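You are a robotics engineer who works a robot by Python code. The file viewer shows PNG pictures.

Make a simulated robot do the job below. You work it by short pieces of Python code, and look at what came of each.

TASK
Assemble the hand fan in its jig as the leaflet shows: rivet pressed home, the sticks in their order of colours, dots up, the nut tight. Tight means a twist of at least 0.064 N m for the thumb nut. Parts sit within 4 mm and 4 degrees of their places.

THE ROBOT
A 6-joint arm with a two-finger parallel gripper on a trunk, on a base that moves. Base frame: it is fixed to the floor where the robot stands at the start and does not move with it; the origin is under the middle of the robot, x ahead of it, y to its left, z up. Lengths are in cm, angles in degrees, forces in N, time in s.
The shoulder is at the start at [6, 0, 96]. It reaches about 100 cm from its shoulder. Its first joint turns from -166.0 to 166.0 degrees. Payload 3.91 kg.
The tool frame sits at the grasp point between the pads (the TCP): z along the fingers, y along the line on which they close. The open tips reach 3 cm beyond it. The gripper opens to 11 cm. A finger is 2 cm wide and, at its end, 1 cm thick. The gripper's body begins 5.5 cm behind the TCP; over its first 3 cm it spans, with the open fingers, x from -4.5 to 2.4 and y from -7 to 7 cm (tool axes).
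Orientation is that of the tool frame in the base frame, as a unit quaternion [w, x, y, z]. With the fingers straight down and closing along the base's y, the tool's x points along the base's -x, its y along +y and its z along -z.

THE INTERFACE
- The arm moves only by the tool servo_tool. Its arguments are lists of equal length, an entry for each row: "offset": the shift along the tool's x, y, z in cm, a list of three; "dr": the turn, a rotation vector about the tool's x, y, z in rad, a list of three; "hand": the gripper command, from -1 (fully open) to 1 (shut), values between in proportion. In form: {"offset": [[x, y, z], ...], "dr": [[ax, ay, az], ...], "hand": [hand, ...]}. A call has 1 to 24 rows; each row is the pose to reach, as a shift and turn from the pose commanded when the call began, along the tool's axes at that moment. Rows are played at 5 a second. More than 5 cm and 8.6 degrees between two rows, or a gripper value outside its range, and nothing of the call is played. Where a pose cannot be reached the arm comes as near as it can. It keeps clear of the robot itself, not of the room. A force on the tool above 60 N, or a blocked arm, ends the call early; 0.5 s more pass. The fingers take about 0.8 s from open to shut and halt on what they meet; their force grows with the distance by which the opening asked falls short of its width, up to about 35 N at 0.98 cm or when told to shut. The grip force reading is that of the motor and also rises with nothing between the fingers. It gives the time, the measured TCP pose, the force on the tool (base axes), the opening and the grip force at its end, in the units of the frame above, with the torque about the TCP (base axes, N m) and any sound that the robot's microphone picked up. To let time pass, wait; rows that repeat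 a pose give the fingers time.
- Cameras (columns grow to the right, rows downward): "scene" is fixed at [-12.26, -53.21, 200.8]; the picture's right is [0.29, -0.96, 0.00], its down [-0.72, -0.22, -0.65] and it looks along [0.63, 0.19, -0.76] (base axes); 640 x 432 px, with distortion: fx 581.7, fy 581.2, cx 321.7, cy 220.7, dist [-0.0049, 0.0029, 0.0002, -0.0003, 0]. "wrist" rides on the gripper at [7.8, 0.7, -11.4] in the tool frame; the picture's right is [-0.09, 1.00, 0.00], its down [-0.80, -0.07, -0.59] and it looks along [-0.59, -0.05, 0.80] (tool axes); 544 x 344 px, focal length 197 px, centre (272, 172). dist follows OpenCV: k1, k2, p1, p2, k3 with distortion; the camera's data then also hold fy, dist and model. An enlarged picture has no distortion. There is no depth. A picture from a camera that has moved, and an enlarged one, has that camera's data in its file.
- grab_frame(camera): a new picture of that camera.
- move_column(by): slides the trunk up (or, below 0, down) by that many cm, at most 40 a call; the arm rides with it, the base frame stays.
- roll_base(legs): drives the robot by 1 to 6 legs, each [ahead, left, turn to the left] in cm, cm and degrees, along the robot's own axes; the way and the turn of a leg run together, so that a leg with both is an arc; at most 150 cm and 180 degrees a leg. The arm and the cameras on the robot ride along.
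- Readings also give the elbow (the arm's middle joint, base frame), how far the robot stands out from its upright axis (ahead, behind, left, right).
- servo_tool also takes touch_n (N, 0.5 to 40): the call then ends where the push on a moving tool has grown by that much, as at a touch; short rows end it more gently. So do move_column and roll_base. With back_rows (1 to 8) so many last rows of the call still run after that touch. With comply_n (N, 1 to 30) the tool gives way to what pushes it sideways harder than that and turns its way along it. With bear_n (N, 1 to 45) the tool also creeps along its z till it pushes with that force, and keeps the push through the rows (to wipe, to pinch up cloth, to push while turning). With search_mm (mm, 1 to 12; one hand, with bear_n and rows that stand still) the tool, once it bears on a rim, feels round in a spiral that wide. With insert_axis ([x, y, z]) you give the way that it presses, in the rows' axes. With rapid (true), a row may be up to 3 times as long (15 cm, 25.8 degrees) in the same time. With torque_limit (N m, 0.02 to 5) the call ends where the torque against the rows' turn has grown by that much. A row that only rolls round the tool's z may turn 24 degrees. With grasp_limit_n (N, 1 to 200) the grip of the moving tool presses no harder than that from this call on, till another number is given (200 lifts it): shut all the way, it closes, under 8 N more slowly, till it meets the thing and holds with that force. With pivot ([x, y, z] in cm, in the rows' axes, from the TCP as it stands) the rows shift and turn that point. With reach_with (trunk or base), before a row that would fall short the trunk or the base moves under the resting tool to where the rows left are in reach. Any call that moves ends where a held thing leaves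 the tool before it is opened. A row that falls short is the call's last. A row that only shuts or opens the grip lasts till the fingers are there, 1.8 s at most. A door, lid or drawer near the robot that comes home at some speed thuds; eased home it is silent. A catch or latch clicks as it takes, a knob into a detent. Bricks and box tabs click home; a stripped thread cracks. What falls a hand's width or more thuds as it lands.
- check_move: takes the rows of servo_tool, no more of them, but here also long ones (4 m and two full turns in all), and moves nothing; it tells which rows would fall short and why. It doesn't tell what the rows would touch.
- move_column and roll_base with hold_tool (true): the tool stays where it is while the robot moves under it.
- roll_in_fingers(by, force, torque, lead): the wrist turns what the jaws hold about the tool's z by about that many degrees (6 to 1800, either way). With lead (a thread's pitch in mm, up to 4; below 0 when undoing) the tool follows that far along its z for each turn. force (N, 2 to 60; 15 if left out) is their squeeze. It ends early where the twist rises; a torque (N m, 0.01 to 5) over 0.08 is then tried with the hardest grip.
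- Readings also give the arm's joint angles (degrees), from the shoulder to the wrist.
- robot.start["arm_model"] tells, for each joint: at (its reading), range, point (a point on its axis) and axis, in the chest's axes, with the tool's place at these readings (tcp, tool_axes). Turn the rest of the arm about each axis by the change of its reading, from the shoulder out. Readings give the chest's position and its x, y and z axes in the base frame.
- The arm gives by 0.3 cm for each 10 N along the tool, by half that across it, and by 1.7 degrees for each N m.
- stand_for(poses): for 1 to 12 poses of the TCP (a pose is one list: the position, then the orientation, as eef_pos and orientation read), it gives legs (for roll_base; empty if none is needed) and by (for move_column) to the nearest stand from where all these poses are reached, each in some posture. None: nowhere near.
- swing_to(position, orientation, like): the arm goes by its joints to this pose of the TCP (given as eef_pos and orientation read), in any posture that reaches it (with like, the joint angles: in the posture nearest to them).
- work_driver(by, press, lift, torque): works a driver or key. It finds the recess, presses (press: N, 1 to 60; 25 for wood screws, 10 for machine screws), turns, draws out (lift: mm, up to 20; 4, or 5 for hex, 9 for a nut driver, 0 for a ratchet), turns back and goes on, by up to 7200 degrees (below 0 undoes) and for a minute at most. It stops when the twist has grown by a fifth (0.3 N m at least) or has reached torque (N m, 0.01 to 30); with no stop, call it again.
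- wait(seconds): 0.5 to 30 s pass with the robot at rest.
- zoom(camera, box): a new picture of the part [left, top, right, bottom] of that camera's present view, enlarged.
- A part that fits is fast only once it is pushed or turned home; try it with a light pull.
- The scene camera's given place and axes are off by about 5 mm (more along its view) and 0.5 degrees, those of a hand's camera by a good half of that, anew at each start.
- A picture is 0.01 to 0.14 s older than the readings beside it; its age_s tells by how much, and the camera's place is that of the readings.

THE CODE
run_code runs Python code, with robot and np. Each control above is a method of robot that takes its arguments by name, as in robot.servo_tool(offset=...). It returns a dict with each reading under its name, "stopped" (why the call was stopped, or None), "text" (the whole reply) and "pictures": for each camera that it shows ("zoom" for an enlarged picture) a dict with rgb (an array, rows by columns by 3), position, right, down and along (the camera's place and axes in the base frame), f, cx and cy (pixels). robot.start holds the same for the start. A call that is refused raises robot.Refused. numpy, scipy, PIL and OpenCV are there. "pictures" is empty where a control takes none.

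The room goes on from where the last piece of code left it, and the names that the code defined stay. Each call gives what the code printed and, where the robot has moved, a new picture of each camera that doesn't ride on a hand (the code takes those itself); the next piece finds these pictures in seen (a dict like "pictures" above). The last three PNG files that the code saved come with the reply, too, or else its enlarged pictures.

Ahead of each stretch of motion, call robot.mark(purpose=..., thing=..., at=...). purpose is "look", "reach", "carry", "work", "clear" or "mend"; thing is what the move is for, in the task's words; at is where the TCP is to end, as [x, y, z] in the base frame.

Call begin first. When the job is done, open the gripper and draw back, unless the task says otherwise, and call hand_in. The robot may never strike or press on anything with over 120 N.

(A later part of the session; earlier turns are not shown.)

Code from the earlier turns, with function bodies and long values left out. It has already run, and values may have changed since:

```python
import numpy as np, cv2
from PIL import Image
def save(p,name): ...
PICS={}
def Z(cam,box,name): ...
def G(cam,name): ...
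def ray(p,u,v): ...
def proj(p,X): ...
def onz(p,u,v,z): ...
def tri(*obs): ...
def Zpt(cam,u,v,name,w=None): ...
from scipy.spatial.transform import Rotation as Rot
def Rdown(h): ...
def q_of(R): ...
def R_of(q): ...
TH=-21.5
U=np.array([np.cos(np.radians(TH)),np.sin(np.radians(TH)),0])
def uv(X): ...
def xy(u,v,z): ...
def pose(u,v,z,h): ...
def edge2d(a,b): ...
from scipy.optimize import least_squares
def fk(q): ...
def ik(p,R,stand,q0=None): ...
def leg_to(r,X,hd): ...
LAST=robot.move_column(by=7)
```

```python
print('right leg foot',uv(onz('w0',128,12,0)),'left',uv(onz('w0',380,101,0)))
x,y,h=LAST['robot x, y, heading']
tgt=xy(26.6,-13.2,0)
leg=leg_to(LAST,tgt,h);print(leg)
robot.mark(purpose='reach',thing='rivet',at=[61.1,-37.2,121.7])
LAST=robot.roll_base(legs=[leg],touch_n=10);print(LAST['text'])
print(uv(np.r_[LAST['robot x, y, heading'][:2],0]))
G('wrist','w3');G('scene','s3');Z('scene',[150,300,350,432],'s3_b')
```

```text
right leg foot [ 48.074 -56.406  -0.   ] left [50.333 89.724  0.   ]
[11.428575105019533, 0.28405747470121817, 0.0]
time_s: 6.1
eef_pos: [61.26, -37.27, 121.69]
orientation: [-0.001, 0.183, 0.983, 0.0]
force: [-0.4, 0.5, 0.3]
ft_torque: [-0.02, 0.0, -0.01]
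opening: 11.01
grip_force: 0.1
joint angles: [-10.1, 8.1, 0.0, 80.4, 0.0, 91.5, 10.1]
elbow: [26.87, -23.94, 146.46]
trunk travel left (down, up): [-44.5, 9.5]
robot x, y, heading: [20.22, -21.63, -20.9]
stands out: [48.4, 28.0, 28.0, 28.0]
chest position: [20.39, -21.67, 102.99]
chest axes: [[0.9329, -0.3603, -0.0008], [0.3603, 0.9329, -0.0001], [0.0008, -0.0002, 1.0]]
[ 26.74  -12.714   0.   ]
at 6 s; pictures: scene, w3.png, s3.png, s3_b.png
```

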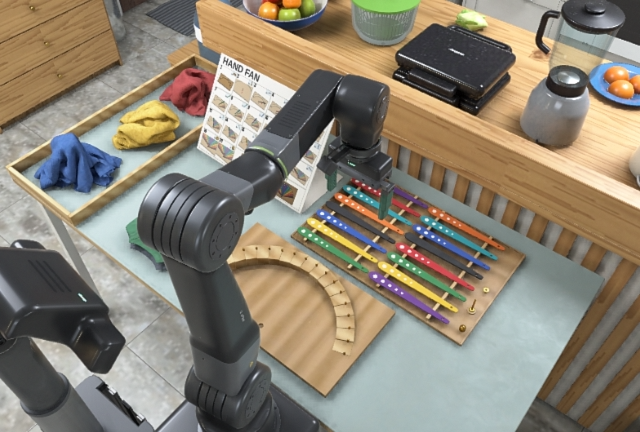

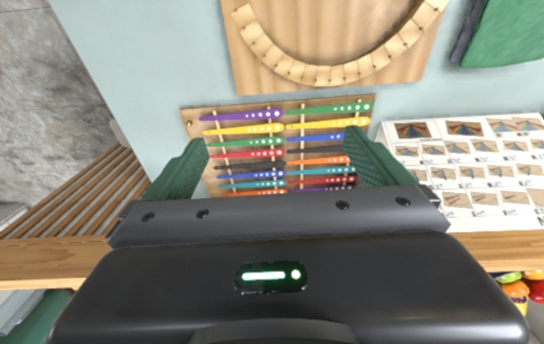

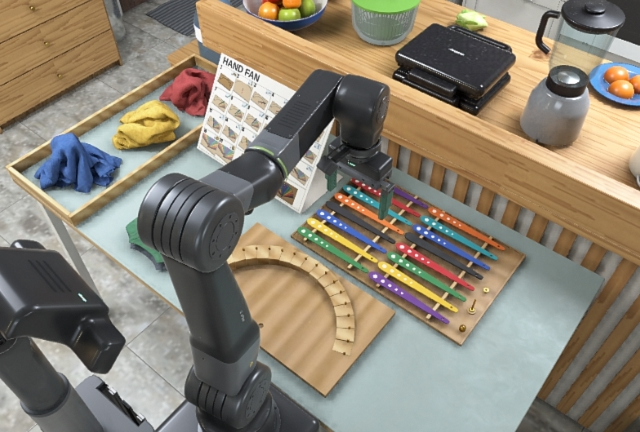

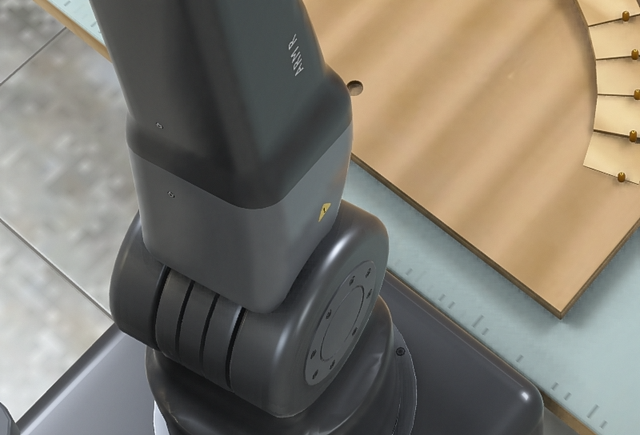

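```python
import time
t=time.time()
Z('wrist',[225,0,340,90],'w3_jr');Z('wrist',[330,0,460,90],'w3_jl')
Z('wrist',[175,100,295,200],'w3_r');Z('wrist',[275,90,385,195],'w3_l');Z('wrist',[375,110,544,240],'w3_leaf')
print(time.time()-t)
```

```text
5.001122236251831
at 6 s; pictures: w3_r.png, w3_l.png, w3_leaf.png
```

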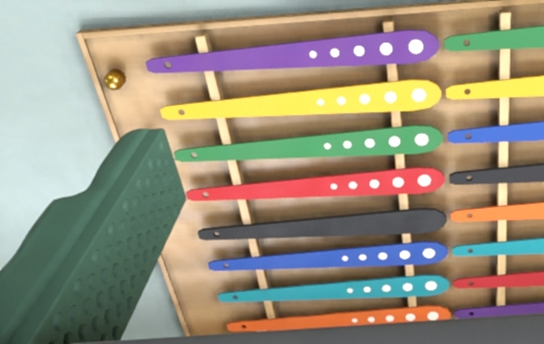

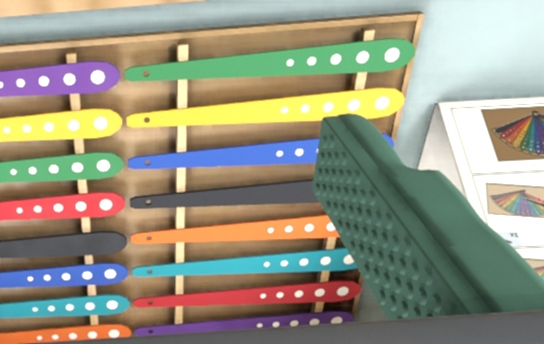

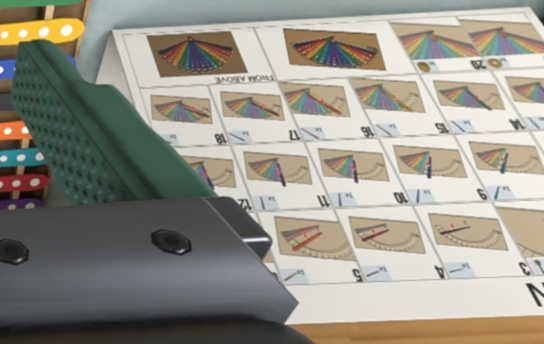

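```python
from scipy.spatial.transform import Slerp
CMD=[np.array(LAST['eef_pos']),R_of(LAST['orientation'])]
CMD[1]=Rdown(np.degrees(np.arctan2(CMD[1][1,0],CMD[1][0,0])))
HAND=[-1.0]; LOG=[]
def hw(w): return float(np.clip(1-2*w/11,-1,1))
def head(R): return np.degrees(np.arctan2(R[1,0],R[0,0]))%360
def rows_for(poses):
    p0,R0=CMD
    off=[[float(a) for a in R0.T@(p-p0)] for p,R in poses]
    dr=[[float(a) for a in Rot.from_matrix(R0.T@R).as_rotvec()] for p,R in poses]
    return off,dr
def path(wps,vmax=4.6,wmax=8.3,rnd=3.0,ramp=2,nmin=1):
    """wps: list of (pos,R); rounded corners, eased ends"""
    W=[(CMD[0],CMD[1])]+list(wps)
    P=np.array([w[0] for w in W]);Rs=Rot.from_matrix([w[1] for w in W])
    rv=(Rs*Rs[0].inv()).as_rotvec()
    Q=np.c_[P,rv]
    pts=[Q[0]]
    for i in range(1,len(Q)-1):
        la=np.linalg.norm(P[i]-P[i-1]);lb=np.linalg.norm(P[i+1]-P[i])
        a=Q[i]+(Q[i-1]-Q[i])*min(0.5,rnd/max(la,1e-6));b=Q[i]+(Q[i+1]-Q[i])*min(0.5,rnd/max(lb,1e-6))
        for t in np.linspace(0,1,15): pts.append((1-t)**2*a+2*t*(1-t)*Q[i]+t*t*b)
    pts.append(Q[-1]);pts=np.array(pts)
    d=np.diff(pts,axis=0);c=np.maximum(np.linalg.norm(d[:,:3],axis=1)/vmax,np.degrees(np.linalg.norm(d[:,3:],axis=1))/wmax)+1e-9
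    s=np.r_[0,np.cumsum(c)];L=s[-1]
    n=nmin
    while True:
        w=np.array([min(1,(k+1)/(ramp+1),(n-k)/(ramp+1)) for k in range(n)])
        if w.sum()>=L: break
        n+=1
    ss=np.cumsum(w)/w.sum()*L
    out=[]
    for t in ss:
        q=np.array([np.interp(t,s,pts[:,j]) for j in range(6)])
        out.append((q[:3],(Rot.from_rotvec(q[3:])*Rs[0]).as_matrix()))
    return out
def play(poses,hand=None,check=False,**kw):
    global LAST
    n=len(poses)
    if hand is None: hs=[HAND[0]]*n
    elif np.isscalar(hand): hs=[float(hand)]*n
    else: hs=[float(h) for h in hand]
    off,dr=rows_for(poses)
    if check:
        r=robot.check_move(offset=off,dr=dr,hand=hs);print(r['text']);return r
    r=robot.servo_tool(offset=off,dr=dr,hand=hs,**kw);LAST=r;HAND[0]=hs[-1]
    pm=np.array(r['eef_pos']);Rm=R_of(r['orientation'])
    if r['stopped'] is None and not any(k in kw for k in('bear_n','comply_n')):
        CMD[0]=np.array(poses[-1][0],float);CMD[1]=poses[-1][1]
    else:
        print('STOP/soft:',r['text']);CMD[0]=pm;CMD[1]=poses[-1][1] if np.linalg.norm(Rot.from_matrix(Rm.T@poses[-1][1]).as_rotvec())<0.01 else Rm
    e=pm-CMD[0];er=np.degrees(Rot.from_matrix(Rm@CMD[1].T).as_rotvec())
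    LOG.append((r['time_s'],CMD[0].copy(),head(CMD[1]),e,er))
    extra=[l for l in r['text'].split('\n') if not l.startswith(('time_s','eef_pos','orientation','force:','ft_torque','opening','grip_force','joint','elbow','trunk','robot x','stands','chest'))]
    print(f"t={r['time_s']} n={n} uv={uv(pm)} hd={head(Rm):.1f} err={e} rot={er} F={r['force']} T={r['ft_torque']} open={r['opening']} g={r['grip_force']} cz={r['chest position'][2]}",extra)
    return r
def mark(purpose,thing,at): robot.mark(purpose=purpose,thing=thing,at=[round(float(a),2) for a in at])
RIV=np.array([69.6,-65.8,81.0])
ps=path([(RIV+[0,0,15],Rdown(TH+270))]);print(len(ps))
play(ps,check=True)
```

```text
13
every row is in reach
at 6 s; pictures: scene
```

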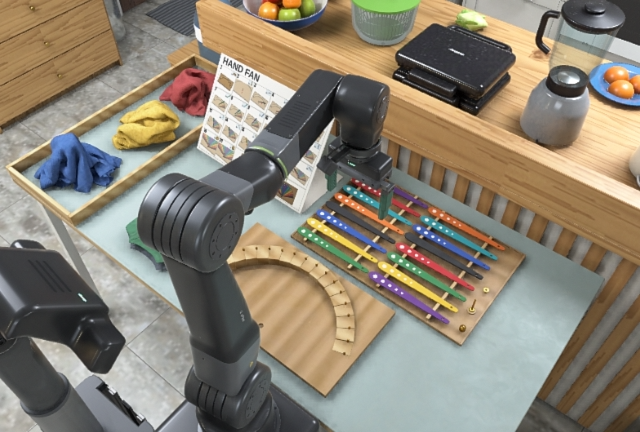

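```python
Z('scene',[292,195,412,276],'t3'); Z('scene',[360,235,480,316],'t4')
mark('reach','rivet',RIV+[0,0,15])
play(ps,hand=np.linspace(-1,hw(3.0),len(ps)))
VIEW={}
def view(name):
    p=G('wrist',name); VIEW[name]=dict(p=np.array(LAST['eef_pos']),R=R_of(LAST['orientation']),cmd=(CMD[0].copy(),CMD[1].copy()),q=LAST['joint angles'],cam=p); return p
def Zw(X,name,w=91,base=None):
    u,v=proj(base or PICS[CUR],X); return Zpt('wrist',u,v,name,w)
CUR='w4';view('w4')
Zw(RIV+[0,0,2],'w4_riv');Zw(xy(88,-33,81.8),'w4_t',200)
```

```text
t=9.8 n=13 uv=[ 88.727 -35.889  95.83 ] hd=248.2 err=[-0.2  -0.11 -0.17] rot=[-0.159  0.03  -0.262] F=[0.8, -0.4, 0.2] T=[-0.01, -0.01, 0.02] open=3.02 g=0.0 cz=102.93 []
at 10 s; pictures: scene, w4.png, w4_riv.png, w4_t.png
```

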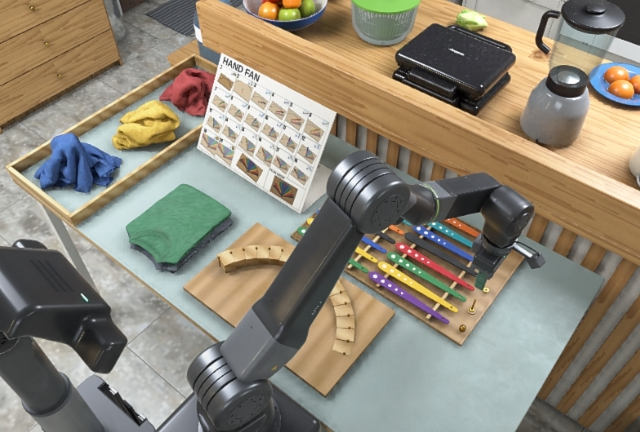

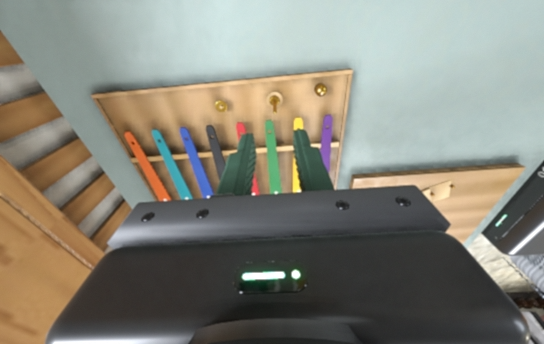

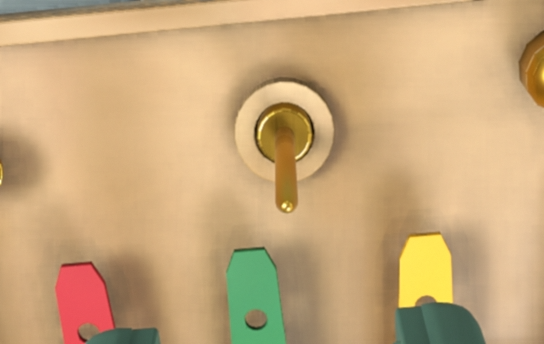

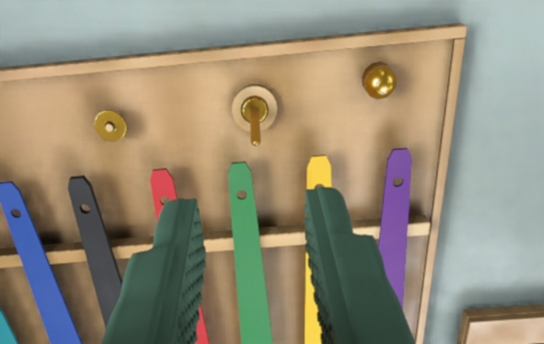

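```python
Zpt('wrist',150,135,'w4_a',91);Zpt('wrist',215,120,'w4_b',91);Zpt('wrist',315,105,'w4_c',91);Zpt('wrist',273,160,'w4_f',120);Zpt('wrist',440,185,'w4_j',190)
def sheet(names,out,cols=2,scale=1.0):
    ims=[np.asarray(PICS[n]['rgb']).astype(np.uint8) if isinstance(n,str) else n for n in names]
    ims=[cv2.resize(i,None,fx=scale,fy=scale,interpolation=cv2.INTER_CUBIC) for i in ims]
    h=max(i.shape[0] for i in ims);w=max(i.shape[1] for i in ims);rows=(len(ims)+cols-1)//cols
    S=np.zeros((rows*h,cols*w,3),np.uint8)
    for k,i in enumerate(ims): S[(k//cols)*h:(k//cols)*h+i.shape[0],(k%cols)*w:(k%cols)*w+i.shape[1]]=i
    Image.fromarray(S).save(out)
sheet(['w4_a','w4_b','w4_c','w4_f'],'sh1.png');sheet(['w4_j','w1_hole','w2_hole','w1_r'],'sh2.png');sheet(['t3','t4','w3_jr','w3_jl'],'sh3.png')
```

```text
at 10 s; pictures: sh1.png, sh2.png, sh3.png
```

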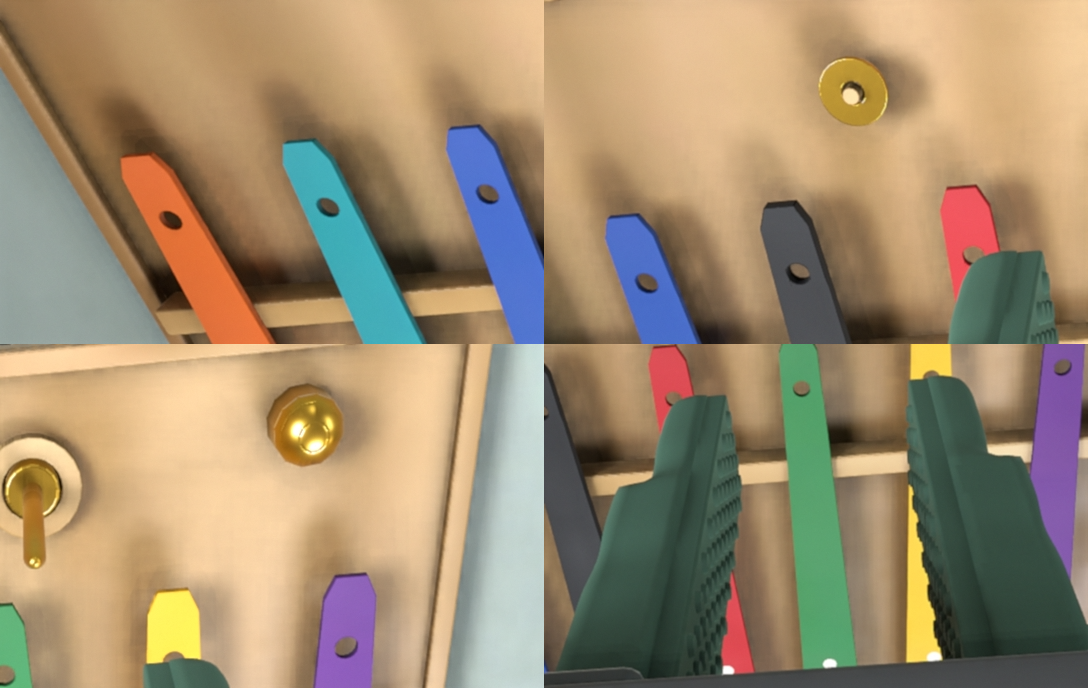

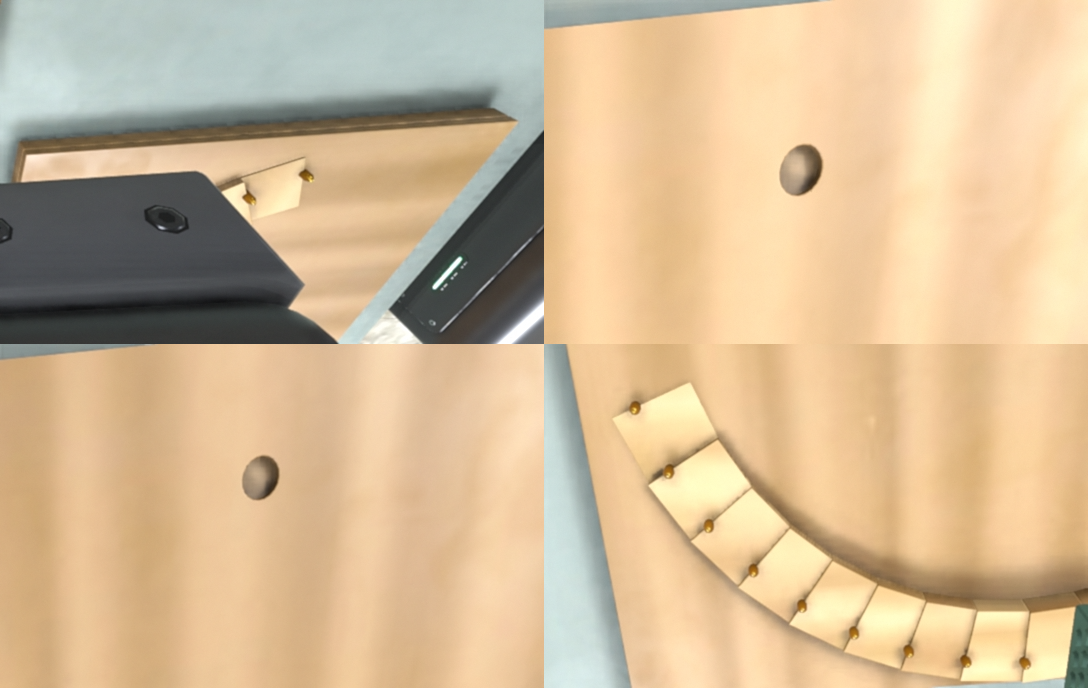

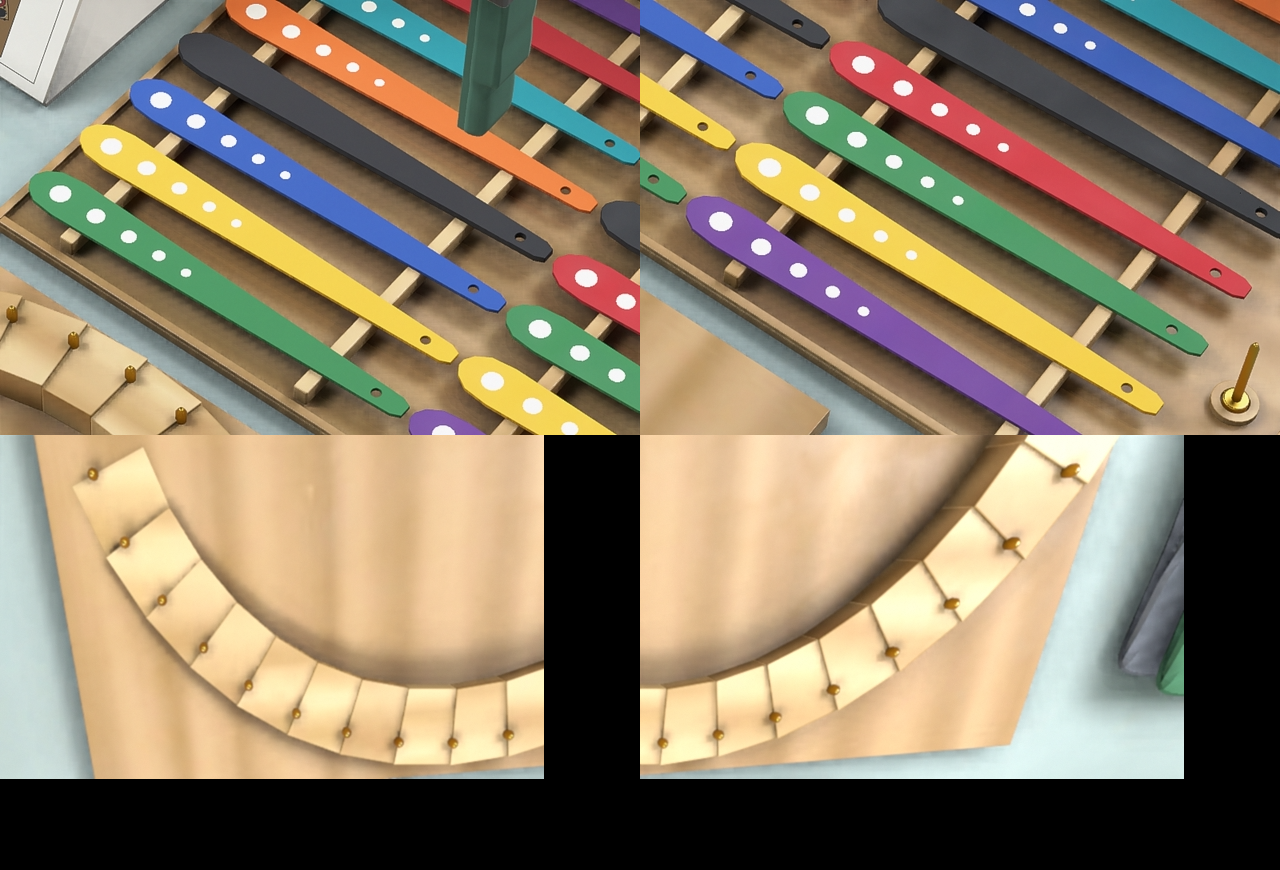

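```python
from scipy import ndimage as ndi
def circ(X,r,n=48):
    a=np.linspace(0,2*np.pi,n,endpoint=False);return np.asarray(X)+r*np.c_[np.cos(a),np.sin(a),0*a]
def projs(p,Xs):
    if isinstance(p,str): p=PICS[p]
    d=np.asarray(Xs,float)-p['position'];z=d@p['along']
    return np.c_[p['cx']+p['f']*(d@p['right'])/z,p['cy']+p.get('fy',p['f'])*(d@p['down'])/z]
def samp(im,uvs):
    return np.stack([ndi.map_coordinates(im[...,c],[uvs[:,1],uvs[:,0]],order=1,mode='nearest') for c in range(3)],-1)
def fit_disc(p,X,r,search=0.3,fitr=False):
    """centre of a horizontal disc/hole of radius r near X, by the edge strength round it. returns pixel, score, r"""
    if isinstance(p,str): p=PICS[p]
    im=ndi.gaussian_filter(np.asarray(p['rgb']).astype(float),(0.6,0.6,0));H,W=im.shape[:2]
    X=np.asarray(X,float);c0=proj(p,X);E=(projs(p,circ(X,r))-c0)/r
    sc=np.linalg.norm(E,axis=1);nrm=E/sc[:,None]
    if not(4<c0[0]<W-4 and 4<c0[1]<H-4): return None
    def score(c,rr):
        a=samp(im,c+E*rr-nrm*1.0);b=samp(im,c+E*rr+nrm*1.0);return np.sqrt(np.linalg.norm(a-b,axis=1)+1).mean()**2
    S=search*sc.max();st=max(1.0,S/12);best=(-1,None)
    for du in np.arange(-S,S+.01,st):
        for dv in np.arange(-S,S+.01,st):
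            s=score(c0+[du,dv],r)
            if s>best[0]: best=(s,c0+[du,dv])
    from scipy.optimize import minimize
    if fitr:
        m=minimize(lambda x:-score(x[:2],x[2]/sc.mean()),np.r_[best[1],r*sc.mean()],method='Nelder-Mead',options=dict(initial_simplex=np.r_[best[1],r*sc.mean()]+np.vstack([np.zeros(3),np.eye(3)*.7]),xatol=.01));rr=m.x[2]/sc.mean()
    else:
        m=minimize(lambda x:-score(x,r),best[1],method='Nelder-Mead',options=dict(initial_simplex=best[1]+np.array([[0,0],[.7,0],[0,.7]]),xatol=.01));rr=r
    c=m.x[:2];e=c+E*rr
    if e[:,0].min()<2 or e[:,1].min()<2 or e[:,0].max()>W-3 or e[:,1].max()>H-3: return None
    return c,-m.fun,rr
# dots and hole sizes on one stick in the scene picture
for (u,v),r0 in [((81,221),.5),((121,246),.45),((158,270),.4),((192,292),.35),((223,311),.3),((487,388),.25)]:
    X=onz('t4',u,v,81.8);c,s,rr=fit_disc('t4',X,r0,0.1,True);print(uv(onz('t4',*c,81.8)),round(s),round(rr,3))
for n,(u,v),r0 in [('w4_riv',(256,319),.25),('w4_c',(346,302),.25),('w4_b',(255,272),.25),('w4_b',(309,91),.75),('w4_riv',(284,132),.6),('w4_riv',(284,130),1.0),('w1_hole',(257,169),.65)]:
    X=onz(n,u,v,81.7);c,s,rr=fit_disc(n,X,r0,0.1,True);print(n,c,uv(onz(n,*c,81.7)),round(s),round(rr,3))
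```

```text
[ 82.698 -11.993  81.8  ] 177 0.547
[ 82.684 -14.295  81.8  ] 179 0.469
[ 82.66  -16.398  81.8  ] 179 0.399
[ 82.642 -18.295  81.8  ] 176 0.327
[ 82.628 -20.001  81.8  ] 176 0.263
[ 86.523 -31.542  81.8  ] 138 0.26
w4_riv [255.641 319.539] [ 89.609 -31.896  81.7  ] 61 0.267
w4_c [345.803 303.428] [ 81.641 -31.87   81.7  ] 68 0.262
w4_b [253.634 273.939] [ 97.876 -31.835  81.7  ] 47 0.267
w4_b [308.647  92.447] [ 95.506 -35.973  81.7  ] 55 0.743
w4_riv [282.535 130.717] [ 88.609 -36.17   81.7  ] 73 0.604
w4_riv [283.976 132.767] [ 88.582 -36.125  81.7  ] 68 1.049
w1_hole [256.319 169.853] [53.365  0.813 81.7  ] 116 0.645
at 10 s; pictures: none, as the robot has not moved
```

```python
RC=['purple','yellow','green','red','black','blue','teal','orange'];LC=['green','yellow','blue','black','orange','teal','red','purple']
DS=[19.6,17.3,15.2,13.3,11.6];DR=[.55,.47,.40,.33,.26]
GRP={}
def grp(n):
    if n in GRP: return GRP[n]
    if n in('wa','wb','wc'): return 'w0'
    if n[0]=='w': return n.split('_')[0]
    return 'S'
# parametric start values
def init_lm():
    L={}
    for col,v0 in(('R',-31.7),('L',-8.3)):
        for i in range(8):
            h=np.array([81.8+4*i,v0-0.02*i,81.75]);L[f'{col}{i}h']=xy(*h)
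            if (RC if col=='R' else LC)[i]!='black':
                for k,s in enumerate(DS): L[f'{col}{i}d{k}']=xy(h[0]+0.01*s,h[1]+s,81.75)
    return L
LM=init_lm()
OFF={'S':xy(0.7,0.1,0),'w0':xy(0.1,0.0,0),'w1':0*U,'w2':0*U,'w3':0*U,'w4':xy(-0.15,-0.15,0)}
OBS={}
def detect(names,search=0.45,getp=None,keys=None,minh=35):
    for n in names:
        im=np.asarray(PICS[n]['rgb'])
        for k,X in LM.items():
            if k[0] not in 'RL' or (keys and not keys(k)): continue
            isd=k[2]=='d';r=DR[int(k[3])] if isd else .26
            p=getp(n) if getp else PICS[n]
            X1=X+(0 if getp else OFF[grp(n)])
            if (X1-p['position'])@p['along']<1: continue
            o=fit_disc(p,X1,r,search)
            if o is None: continue
            c,s,_=o;col=im[int(round(c[1])),int(round(c[0]))].astype(int)
            if isd and (col.min()<170 or s<45): continue
            if not isd and (s<minh or col[0]<col[2]+5 or col[0]<col[1]): continue
            OBS[(n,k)]=c
t=time.time()
detect(['t1','t2','t3','t4','s_parts','wc','w1_t','w3_r','w3_l','w4_a','w4_b','w4_c','w4_riv'])
print(len(OBS),time.time()-t)
def overlay(n,pts=None):
    im=np.asarray(PICS[n]['rgb']).astype(np.uint8).copy()
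    for (m,k),c in OBS.items():
        if m==n: cv2.drawMarker(im,(int(round(c[0])),int(round(c[1]))),(255,0,255),cv2.MARKER_CROSS,7,1)
    return im
sheet([overlay(n) for n in ['wc','w1_t','w3_r','w3_l','w4_a','w4_c']],'sh1.png')
```

```text
296 29.334781646728516
at 10 s; pictures: sh1.png
```

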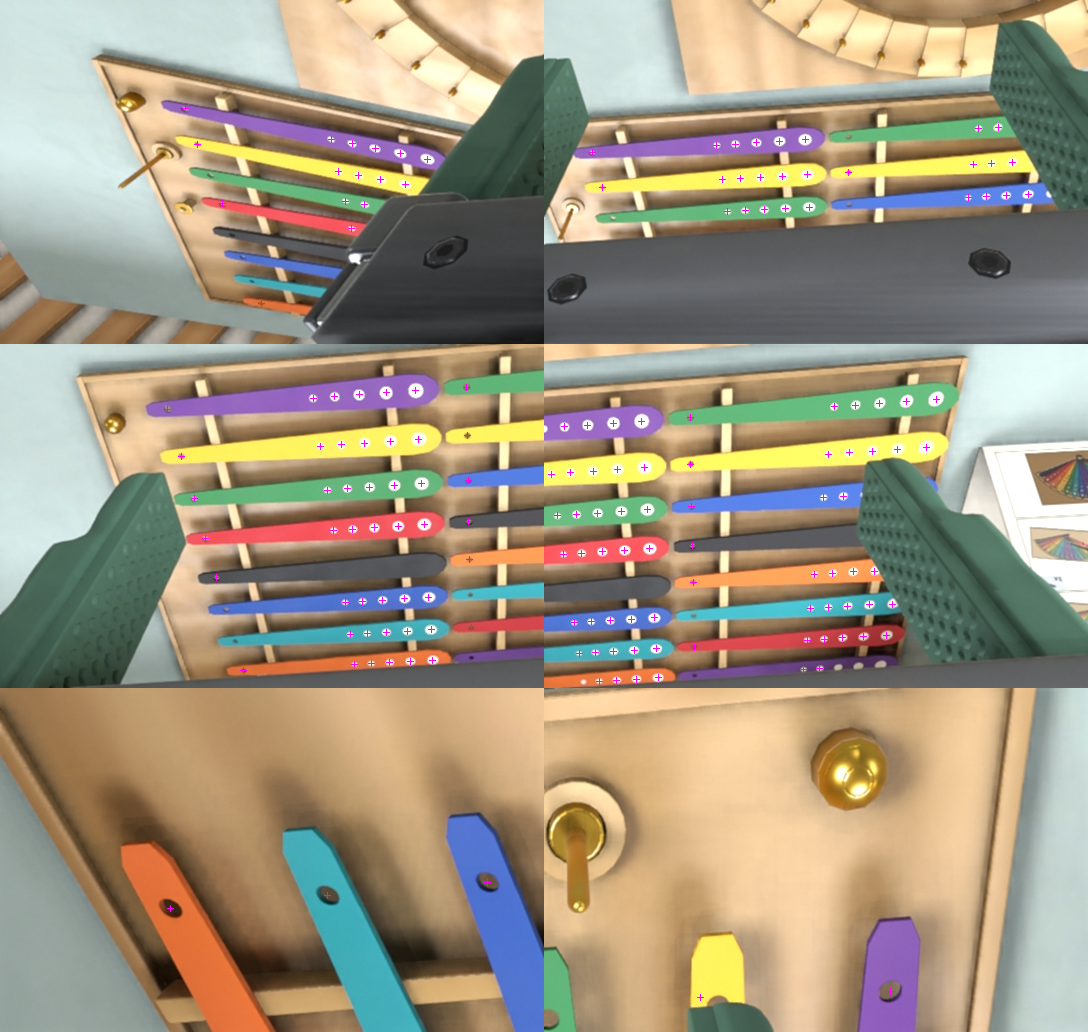

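```python
READ={'w0':([43.81,0.22,114.74],[0.001,0,1,-0.001]),'w1':([50.37,-33.36,114.72],[0,0.183,0.983,0]),'w2':([50.28,-33.46,121.69],[0,.183,.983,0]),'w3':([61.26,-37.27,121.69],[-.001,.183,.983,0]),'w4':(LAST['eef_pos'],LAST['orientation'])}
def camR(p): return np.column_stack([p['right'],p['down'],p['along']])
for k,(p,q) in READ.items():
    R=R_of(q);c=PICS[k];print(k,c['position'],R.T@(c['position']-np.array(p)),(R.T@camR(c)).T.ravel().round(4))
print(LAST['joint angles'],LAST['chest position'],LAST['chest axes'])
```

```text
w0 [ 36.11   0.77 126.04] [  7.677   0.527 -11.316] [-0.089  0.996 -0.002 -0.802 -0.072 -0.593 -0.591 -0.051  0.805]
w1 [ 43.37 -30.12 125.93] [  7.697   0.504 -11.21 ] [-0.088  0.996 -0.001 -0.802 -0.071 -0.594 -0.591 -0.051  0.805]
w2 [ 43.46 -29.93 132.93] [  7.633   0.839 -11.24 ] [-0.088  0.996  0.    -0.802 -0.071 -0.594 -0.591 -0.053  0.805]
w3 [ 54.32 -33.95 133.06] [  7.692   0.596 -11.355] [-0.088  0.996 -0.001 -0.801 -0.071 -0.595 -0.593 -0.052  0.804]
w4 [ 66.09 -72.85 107.17] [  7.704   0.495 -11.319] [-0.087  0.996  0.    -0.801 -0.07  -0.594 -0.592 -0.052  0.805]
[16.5, 48.4, 0.0, 64.7, -0.2, 66.8, -105.8] [20.35, -21.79, 102.93] [[0.9328, -0.3603, -0.0015], [0.3603, 0.9329, 0.0007], [0.0012, -0.0012, 1.0]]
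at 10 s; pictures: none, as the robot has not moved
```

```python
OBS.pop(('w4_c','R1h'),None)
for n,(u,v) in dict(s_hole=(422,343.5),wa=(435,174),wb=(148.5,88),w1_hole=(257,169),w2_hole=(260.5,133.5)).items():
    OBS[(n,'JH')]=fit_disc(n,onz(n,u,v,81.6),.645,.1)[0]
LM['JH']=xy(53.35,.8,81.6)
man={'JcL':dict(s_hole=(37.5,152.5),wb=(431,119)),'JcR':dict(s_jr=(223,393),wa=(105.5,29),w4_j=(516,121)),
'J0o':dict(s_jr=(343.5,195.5),wa=(162.5,182),w1_r=(67.5,75),w2_r=(76,71),w3_jr=(71,51),w4_j=(304.5,157.5)),
'J0i':dict(s_jr=(257,167),wa=(215,180),w1_r=(146,38),w2_r=(149,39),w3_jr=(143,13)),
'J15i':dict(wb=(337,201),w1_l=(407,41),w2_l=(381,51)),'J15o':dict(wb=(375,239),w1_l=(477,63),w2_l=(453,73)),
'JcFL':dict(w1_l=(352,316),w3_jl=(370,309)),
'Ptip':dict(s_parts=(353,140),wc=(119.5,187.5),w4_riv=(287,207),w4_c=(35,219)),
'Tc':dict(w3_r=(77,33),w4_t=(466,26),wc=(93,59))}
for k,d in man.items():
    for n,c in d.items(): OBS[(n,k)]=np.array(c,float)
    LM[k]=tri(*[(n,*c) for n,c in d.items()])[0]
del LM['Tc']
for k in [k for k in OBS if k[1]=='Tc']: del OBS[k]
for n,(u,v) in dict(s_parts=(418,82),w4_b=(309,92),wc=(184,208)).items(): OBS[(n,'Wash')]=fit_disc(n,onz(n,u,v,81.5),.75,.15)[0]
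LM['Wash']=xy(95.6,-36,81.5)
for k,(p,q) in READ.items(): VIEW.setdefault(k,{}).update(p=np.array(p,float),R=R_of(q),cam=PICS[k])
ENOM_t=np.mean([v['R'].T@(v['cam']['position']-v['p']) for v in VIEW.values()],0)
ENOM_R=Rot.from_matrix([v['R'].T@camR(v['cam']) for v in VIEW.values()]).mean().as_matrix()
SP=PICS['s0']['position'].copy();SR=Rot.from_matrix(camR(PICS['s0'])).as_matrix()
from scipy.sparse import lil_matrix
BA={}
def rv(x): return Rot.from_rotvec(x).as_matrix()
def run_ba(extra=None,verbose=True):
    views=[v for v in VIEW if any(grp(n)==v for n,_ in OBS)]
    keys=sorted({k for _,k in OBS});vi={v:i for i,v in enumerate(views)};ki={k:i for i,k in enumerate(keys)}
    nv=len(views);o0=16+6*nv
    x0=np.r_[np.zeros(15),81.75,np.zeros(6*nv),np.array([LM[k] for k in keys]).ravel()]
    if BA: x0[:16]=BA['x'][:16]
    ob=list(OBS.items());uvs=np.array([c for _,c in ob]);kk=np.array([ki[k] for (n,k),_ in ob]);gg=np.array([vi.get(grp(n),nv) for (n,k),_ in ob])
    ff=np.array([[PICS[n]['f'],PICS[n]['cx'],PICS[n]['cy']] for (n,k),_ in ob]);sg=np.array([0.4 if (k[0] in'RL' or k=='JH') else 0.9 for (n,k),_ in ob])
    flat=np.array([ki[k] for k in keys if k[0] in 'RL' and (RC if k[0]=='R' else LC)[int(k[1])]!='black'])
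    def poses(x):
        Et=ENOM_t+x[:3];ER=ENOM_R@rv(x[3:6]);T=[]
        for i,v in enumerate(views):
            d=x[16+6*i:22+6*i];T.append((VIEW[v]['p']+d[:3],rv(d[3:])@VIEW[v]['R']))
        C=[(p+R@Et,R@ER) for p,R in T]+[(SP+x[6:9],SR@rv(x[9:12]))]
        return Et,ER,T,C
    def f(x):
        Et,ER,T,C=poses(x);X=x[o0:].reshape(-1,3)
        Cp=np.array([c[0] for c in C])[gg];CR=np.array([c[1] for c in C])[gg]
        d=np.einsum('nij,ni->nj',CR,X[kk]-Cp);pr=ff[:,1:]+ff[:,:1]*d[:,:2]/d[:,2:]
        e=(pr-uvs)/sg[:,None];m=np.linalg.norm(e,axis=1,keepdims=True);e=e*np.sqrt(4*np.log1p(m**2/4)/np.maximum(m**2,1e-12))
        out=[e.ravel(),x[:3]/.3,x[3:6]/np.radians(.3),x[6:9]/.8,x[9:12]/np.radians(.5),x[12:15]/.1,(X[flat,2]-x[15])/.005,(X.ravel()-x0[o0:])/5]
        for i,v in enumerate(views):
            d=x[16+6*i:22+6*i];p,R=T[i];c=VIEW[v]['cam']
            out+=[d[:3]/.07,d[3:]/np.radians(.07),(p+R@(ENOM_t+x[12:15])-c['position'])/.08,Rot.from_matrix(R@ENOM_R@camR(c).T).as_rotvec()/np.radians(.05)]
        if extra: out+=extra(dict(zip(keys,X)),dict(zip(views,T)),Et,ER)
        f.pr=pr
        return np.concatenate([np.atleast_1d(o) for o in out])
    s=least_squares(f,x0,x_scale='jac',max_nfev=40);x=s.x;f(x)
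    Et,ER,T,C=poses(x);X=x[o0:].reshape(-1,3)
    for k in keys: LM[k]=X[ki[k]].copy()
    cov=np.linalg.pinv(s.jac.T@s.jac);sd=np.sqrt(np.diag(cov))
    BA.update(x=x,Et=Et,ER=ER,T=dict(zip(views,T)),C=dict(zip(views+['S'],C)),res={o[0]:f.pr[i]-uvs[i] for i,o in enumerate(ob)},zs=x[15],dnom=x[12:15])
    if verbose:
        print('cost',round(2*s.cost),'n',len(s.fun)-len(x),'Et',Et,'+-',sd[:3],'dR',np.degrees(x[3:6]),'+-',np.degrees(sd[3:6]));print('scene',x[6:9],np.degrees(x[9:12]),'zstick',round(x[15],3),'+-',round(sd[15],3))
        for i,v in enumerate(views[-8:]): i=vi[v];print(v,x[16+6*i:19+6*i],np.degrees(x[19+6*i:22+6*i]))
        print('bad',[(k,r.round(1)) for k,r in BA['res'].items() if np.linalg.norm(r)>1.8])
def cal(n):
    p=dict(PICS[n]);c,R=BA['C'][grp(n)];p.update(position=c,right=R[:,0],down=R[:,1],along=R[:,2]);return p
t=time.time();run_ba();print(time.time()-t)
for k in LM:
    if k[0] not in 'RL' or k[2:] in('h','d0'): print(k,uv(LM[k]))
```

```text
cost 147 n 772 Et [  7.355   0.477 -11.313] +- [0.085 0.071 0.247] dR [ 0.021  0.013 -0.002] +- [0.061 0.061 0.072]
scene [-0.414  0.078 -0.188] [-0.107 -0.131 -0.172] zstick 81.762 +- 0.254
w4 [ 0.043 -0.024  0.061] [-0.006 -0.034  0.016]
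w0 [-0.005  0.005 -0.01 ] [ 0.08   0.055 -0.018]
w1 [-0.04  -0.023 -0.03 ] [0.008 0.004 0.008]
w2 [ 0.074  0.072 -0.002] [-0.036  0.015  0.001]
w3 [ 0.006 -0.023 -0.018] [-0.031 -0.046 -0.006]
bad [(('w4_riv', 'R1h'), array([17.5,  8.5])), (('wb', 'J15i'), array([ 2.4, 16. ])), (('wb', 'J15o'), array([0.4, 2.2]))]
23.76526641845703
R0h [ 81.697 -31.532  81.761]
R0d0 [ 81.781 -12.064  81.762]
R1h [ 85.683 -31.552  81.762]
R1d0 [ 85.775 -12.084  81.762]
R2h [ 89.668 -31.561  81.762]
R2d0 [ 89.762 -12.103  81.762]
R3h [ 93.664 -31.596  81.761]
R3d0 [ 93.746 -12.121  81.762]
R4h [ 97.868 -31.583  81.915]
R5h [101.625 -31.615  81.762]
R5d0 [101.724 -12.159  81.762]
R6h [105.612 -31.632  81.762]
R6d0 [105.711 -12.18   81.762]
R7h [109.599 -31.644  81.762]
R7d0 [109.699 -12.196  81.762]
L0h [81.813 -8.155 81.762]
L0d0 [81.891 11.304 81.762]
L1h [85.789 -8.186 81.762]
L1d0 [85.884 11.287 81.762]
L2h [89.788 -8.2   81.762]
L2d0 [89.874 11.259 81.762]
L3h [93.649 -8.284 82.082]
L4h [97.762 -8.243 81.762]
L4d0 [97.848 11.22  81.762]
L5h [101.739  -8.26   81.762]
L5d0 [101.85   11.192  81.762]
L6h [105.736  -8.273  81.762]
L6d0 [105.82   11.183  81.762]
L7h [109.699  -8.298  81.762]
L7d0 [109.996  11.16   81.75 ]
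JH [53.681  0.82  81.527]
JcL [49.852 23.377 81.266]
JcR [ 49.685 -21.622  81.394]
J0o [ 60.437 -20.13   81.589]
J0i [ 59.177 -16.116  81.486]
J15i [59.36  18.114 84.275]
J15o [60.563 21.724 84.803]
JcFL [76.626 23.102 81.705]
Ptip [ 88.64  -35.544  85.597]
Wash [ 95.622 -35.583  81.524]
at 10 s; pictures: none, as the robot has not moved
```

```python
for k in [('w4_riv','R1h'),('wb','J15i'),('wb','J15o')]: OBS.pop(k)
Zpt('wrist',273,145,'w4_f2',91)
def crop(n,u,v,w=60,s=6):
    im=np.asarray(PICS[n]['rgb']).astype(np.uint8);M=np.array([[s,0,-(u-w/2)*s],[0,s,-(v-w/2)*s]],float)
    c=cv2.warpAffine(im,M,(w*s,w*s),flags=cv2.INTER_CUBIC);c=(255*(c/255.)**.7).astype(np.uint8)
    for a in range(int(np.ceil((u-w/2)/10))*10,int(u+w/2),10):
        x=int((a-u+w/2)*s);cv2.line(c,(x,0),(x,8),(255,0,0),1);cv2.putText(c,str(a),(x-10,20),0,.35,(255,0,0))
    for a in range(int(np.ceil((v-w/2)/10))*10,int(v+w/2),10):
        y=int((a-v+w/2)*s);cv2.line(c,(0,y),(8,y),(255,0,0),1);cv2.putText(c,str(a),(10,y+4),0,.35,(255,0,0))
    return c
sheet([crop('w3_r',155,145),crop('w3_l',335,135),crop('wa',460,265),crop('w4_f2',140,125),crop('w4_f2',420,100),crop('w1_l',90,285)],'sh1.png',3)
save(PICS['w4_f2'],'w4_f2.png')
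```

```text
at 10 s; pictures: sh1.png, w4_f2.png
```

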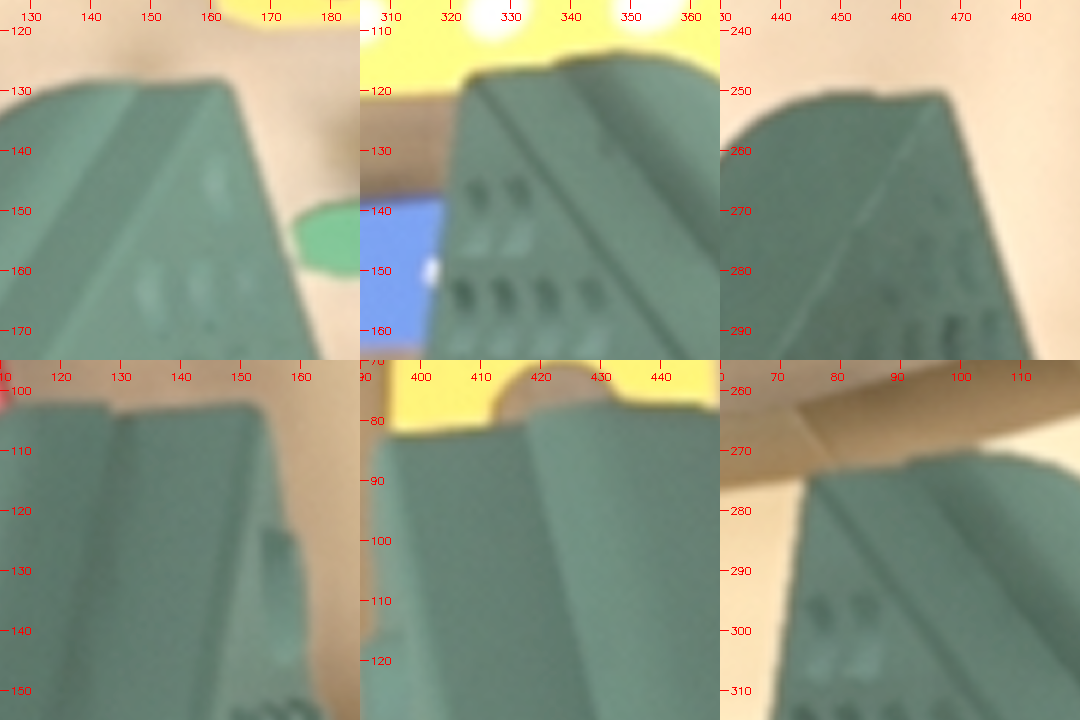

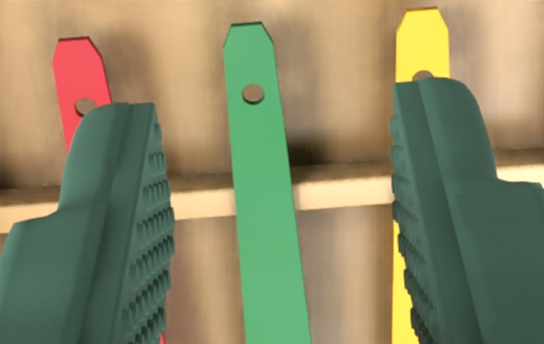

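```python
def tray_(n,u,v):
    p=PICS[n];d=np.array([(u-p['cx'])/p['f'],(v-p['cy'])/p['f'],1.]);d=BA['ER']@d;return BA['Et'].copy(),d/np.linalg.norm(d)
def tonz(n,u,v,z):
    o,d=tray_(n,u,v);return o+d*(z-o[2])/d[2]
def tony(n,u,v,y):
    o,d=tray_(n,u,v);return o+d*(y-o[1])/d[1]
for z in (2.6,2.8,3.0,3.2):
    a,b,c,d=tonz('w3_r',163.5,128,z),tonz('w3_l',322.5,117.3,z),tonz('w4_f2',153.5,102,z),tonz('w4_f2',393,82.6,z)
    print(z,a,b,c,d,'gap',round(b[1]-a[1],3),round(d[1]-c[1],3),'diff',round(b[1]-a[1]-d[1]+c[1],3),'mid',round((a[1]+b[1])/2,3),round((c[1]+d[1])/2,3))
print('far corner',tonz('w3_r',184,196,3),tonz('w3_l',313,182,3),tonz('wa',487,309,3))
```

```text
2.6 [ 0.951 -5.424  2.6  ] [0.929 5.44  2.6  ] [ 0.945 -1.54   2.6  ] [0.941 1.551 2.6  ] gap 10.864 3.091 diff 7.772 mid 0.008 0.006
2.8 [ 0.858 -5.508  2.8  ] [0.837 5.511 2.8  ] [ 0.853 -1.569  2.8  ] [0.849 1.567 2.8  ] gap 11.02 3.135 diff 7.884 mid 0.001 -0.001
3.0 [ 0.766 -5.593  3.   ] [0.744 5.583 3.   ] [ 0.76  -1.598  3.   ] [0.757 1.582 3.   ] gap 11.176 3.18 diff 7.996 mid -0.005 -0.008
3.2 [ 0.674 -5.678  3.2  ] [0.652 5.654 3.2  ] [ 0.668 -1.627  3.2  ] [0.665 1.598 3.2  ] gap 11.332 3.224 diff 8.108 mid -0.012 -0.014
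far corner [-1.096 -5.631  3.   ] [-0.982  5.573  3.   ] [-1.183 -5.603  3.   ]
at 10 s; pictures: none, as the robot has not moved
```

```python
def extra(L,T,Et,ER):
    o=[(Et[2]+11.32)/.05,(Et[1]-.483)/.015]
    o+=[np.array([L[k][2]-L['JH'][2] for k in('JcL','JcR','JcFL')])/.02]
    o+=[(T['w2'][0]-T['w1'][0]-[0,0,7])/.04]
    return o
run_ba(extra)
sheet([crop('s_parts',330,204,70,6),crop('s_parts',352,150,70,6),crop('w4_riv',284,132,105,4),crop('w4_riv',286,195,70,6),crop('wc',150,165,84,5),crop('s_parts',275,315,70,6)],'sh1.png',3)
for k in ('JH','Ptip','Wash','J0o','J0i','J15o','J15i'): print(k,uv(LM[k]))
for z in (80.8,81.0,81.2): print(z,uv(onz(cal('w4_riv'),282.5,130.7,z)),uv(onz(cal('s_parts'),330,204,z)))
```

```text
cost 104 n 774 Et [  7.37    0.483 -11.32 ] +- [0.085 0.015 0.049] dR [-0.     0.015  0.016] +- [0.059 0.045 0.065]
scene [-0.458  0.128 -0.207] [-0.09  -0.108 -0.165] zstick 81.777 +- 0.082
w4 [ 0.047 -0.024  0.081] [ 0.004 -0.023  0.019]
w0 [-0.005  0.014 -0.014] [ 0.068  0.054 -0.013]
w1 [-0.035 -0.029 -0.036] [0.013 0.011 0.01 ]
w2 [ 0.067  0.069 -0.008] [-0.041  0.012 -0.007]
w3 [ 0.001 -0.025 -0.021] [-0.032 -0.044 -0.008]
bad []
JH [53.69   0.839 81.494]
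Ptip [ 88.633 -35.541  85.607]
Wash [ 95.618 -35.582  81.536]
J0o [ 60.425 -20.118  81.622]
J0i [ 59.177 -16.105  81.492]
J15o [60.496 21.397 85.267]
J15i [59.337 17.977 84.503]
80.8 [ 88.672 -35.554  80.8  ] [ 88.772 -35.55   80.8  ]
81.0 [ 88.669 -35.612  81.   ] [ 88.637 -35.58   81.   ]
81.2 [ 88.666 -35.67   81.2  ] [ 88.501 -35.611  81.2  ]
at 10 s; pictures: sh1.png
```

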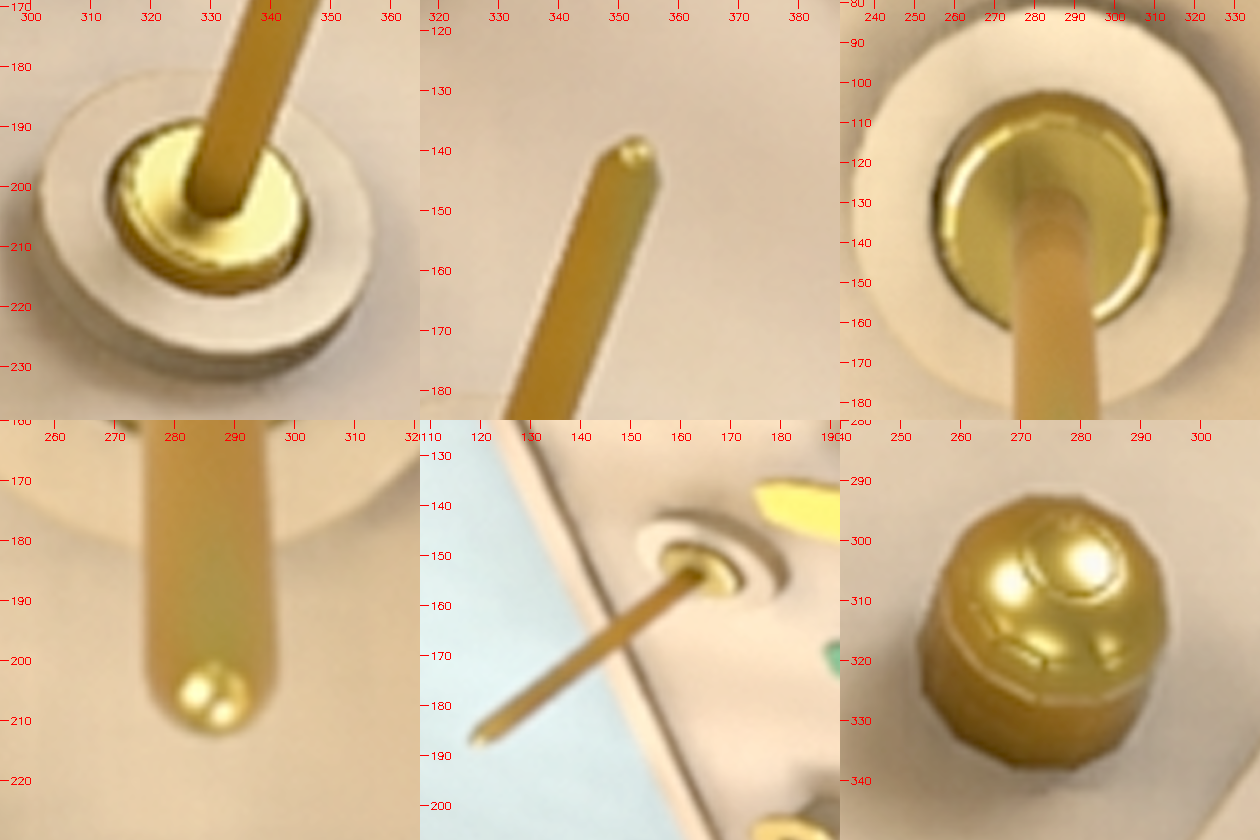

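```python
def resync(v):
    p,R=BA['T'][v];CMD[0]=p.copy();CMD[1]=R.copy()
resync('w4')
RIV=xy(88.64,-35.55,81.1)
tg=RIV+[0,0,4.5]
mark('reach','rivet',tg)
ps=path([(tg,Rdown(TH+270))],vmax=3.0)
play(ps,hand=np.linspace(HAND[0],hw(1.8),len(ps)))
CUR='w5';view('w5')
Zw(RIV+[0,0,1],'w5_riv');Zw(LM['Wash'],'w5_wash');Zw(xy(82.8,-36,81.5),'w5_nut');Zw(LM['R5h'],'w5_b',130)
sheet(['w5_riv','w5_wash','w5_nut','w5_b'],'sh1.png')
```

```text
t=11.4 n=6 uv=[ 88.761 -35.456  85.61 ] hd=248.7 err=[0.147 0.043 0.01 ] rot=[0.284 0.193 0.151] F=[0.3, 0.2, -1.7] T=[-0.01, -0.04, -0.04] open=1.82 g=0.1 cz=102.94 []
at 11 s; pictures: scene, w5_nut.png, w5_b.png, sh1.png
```

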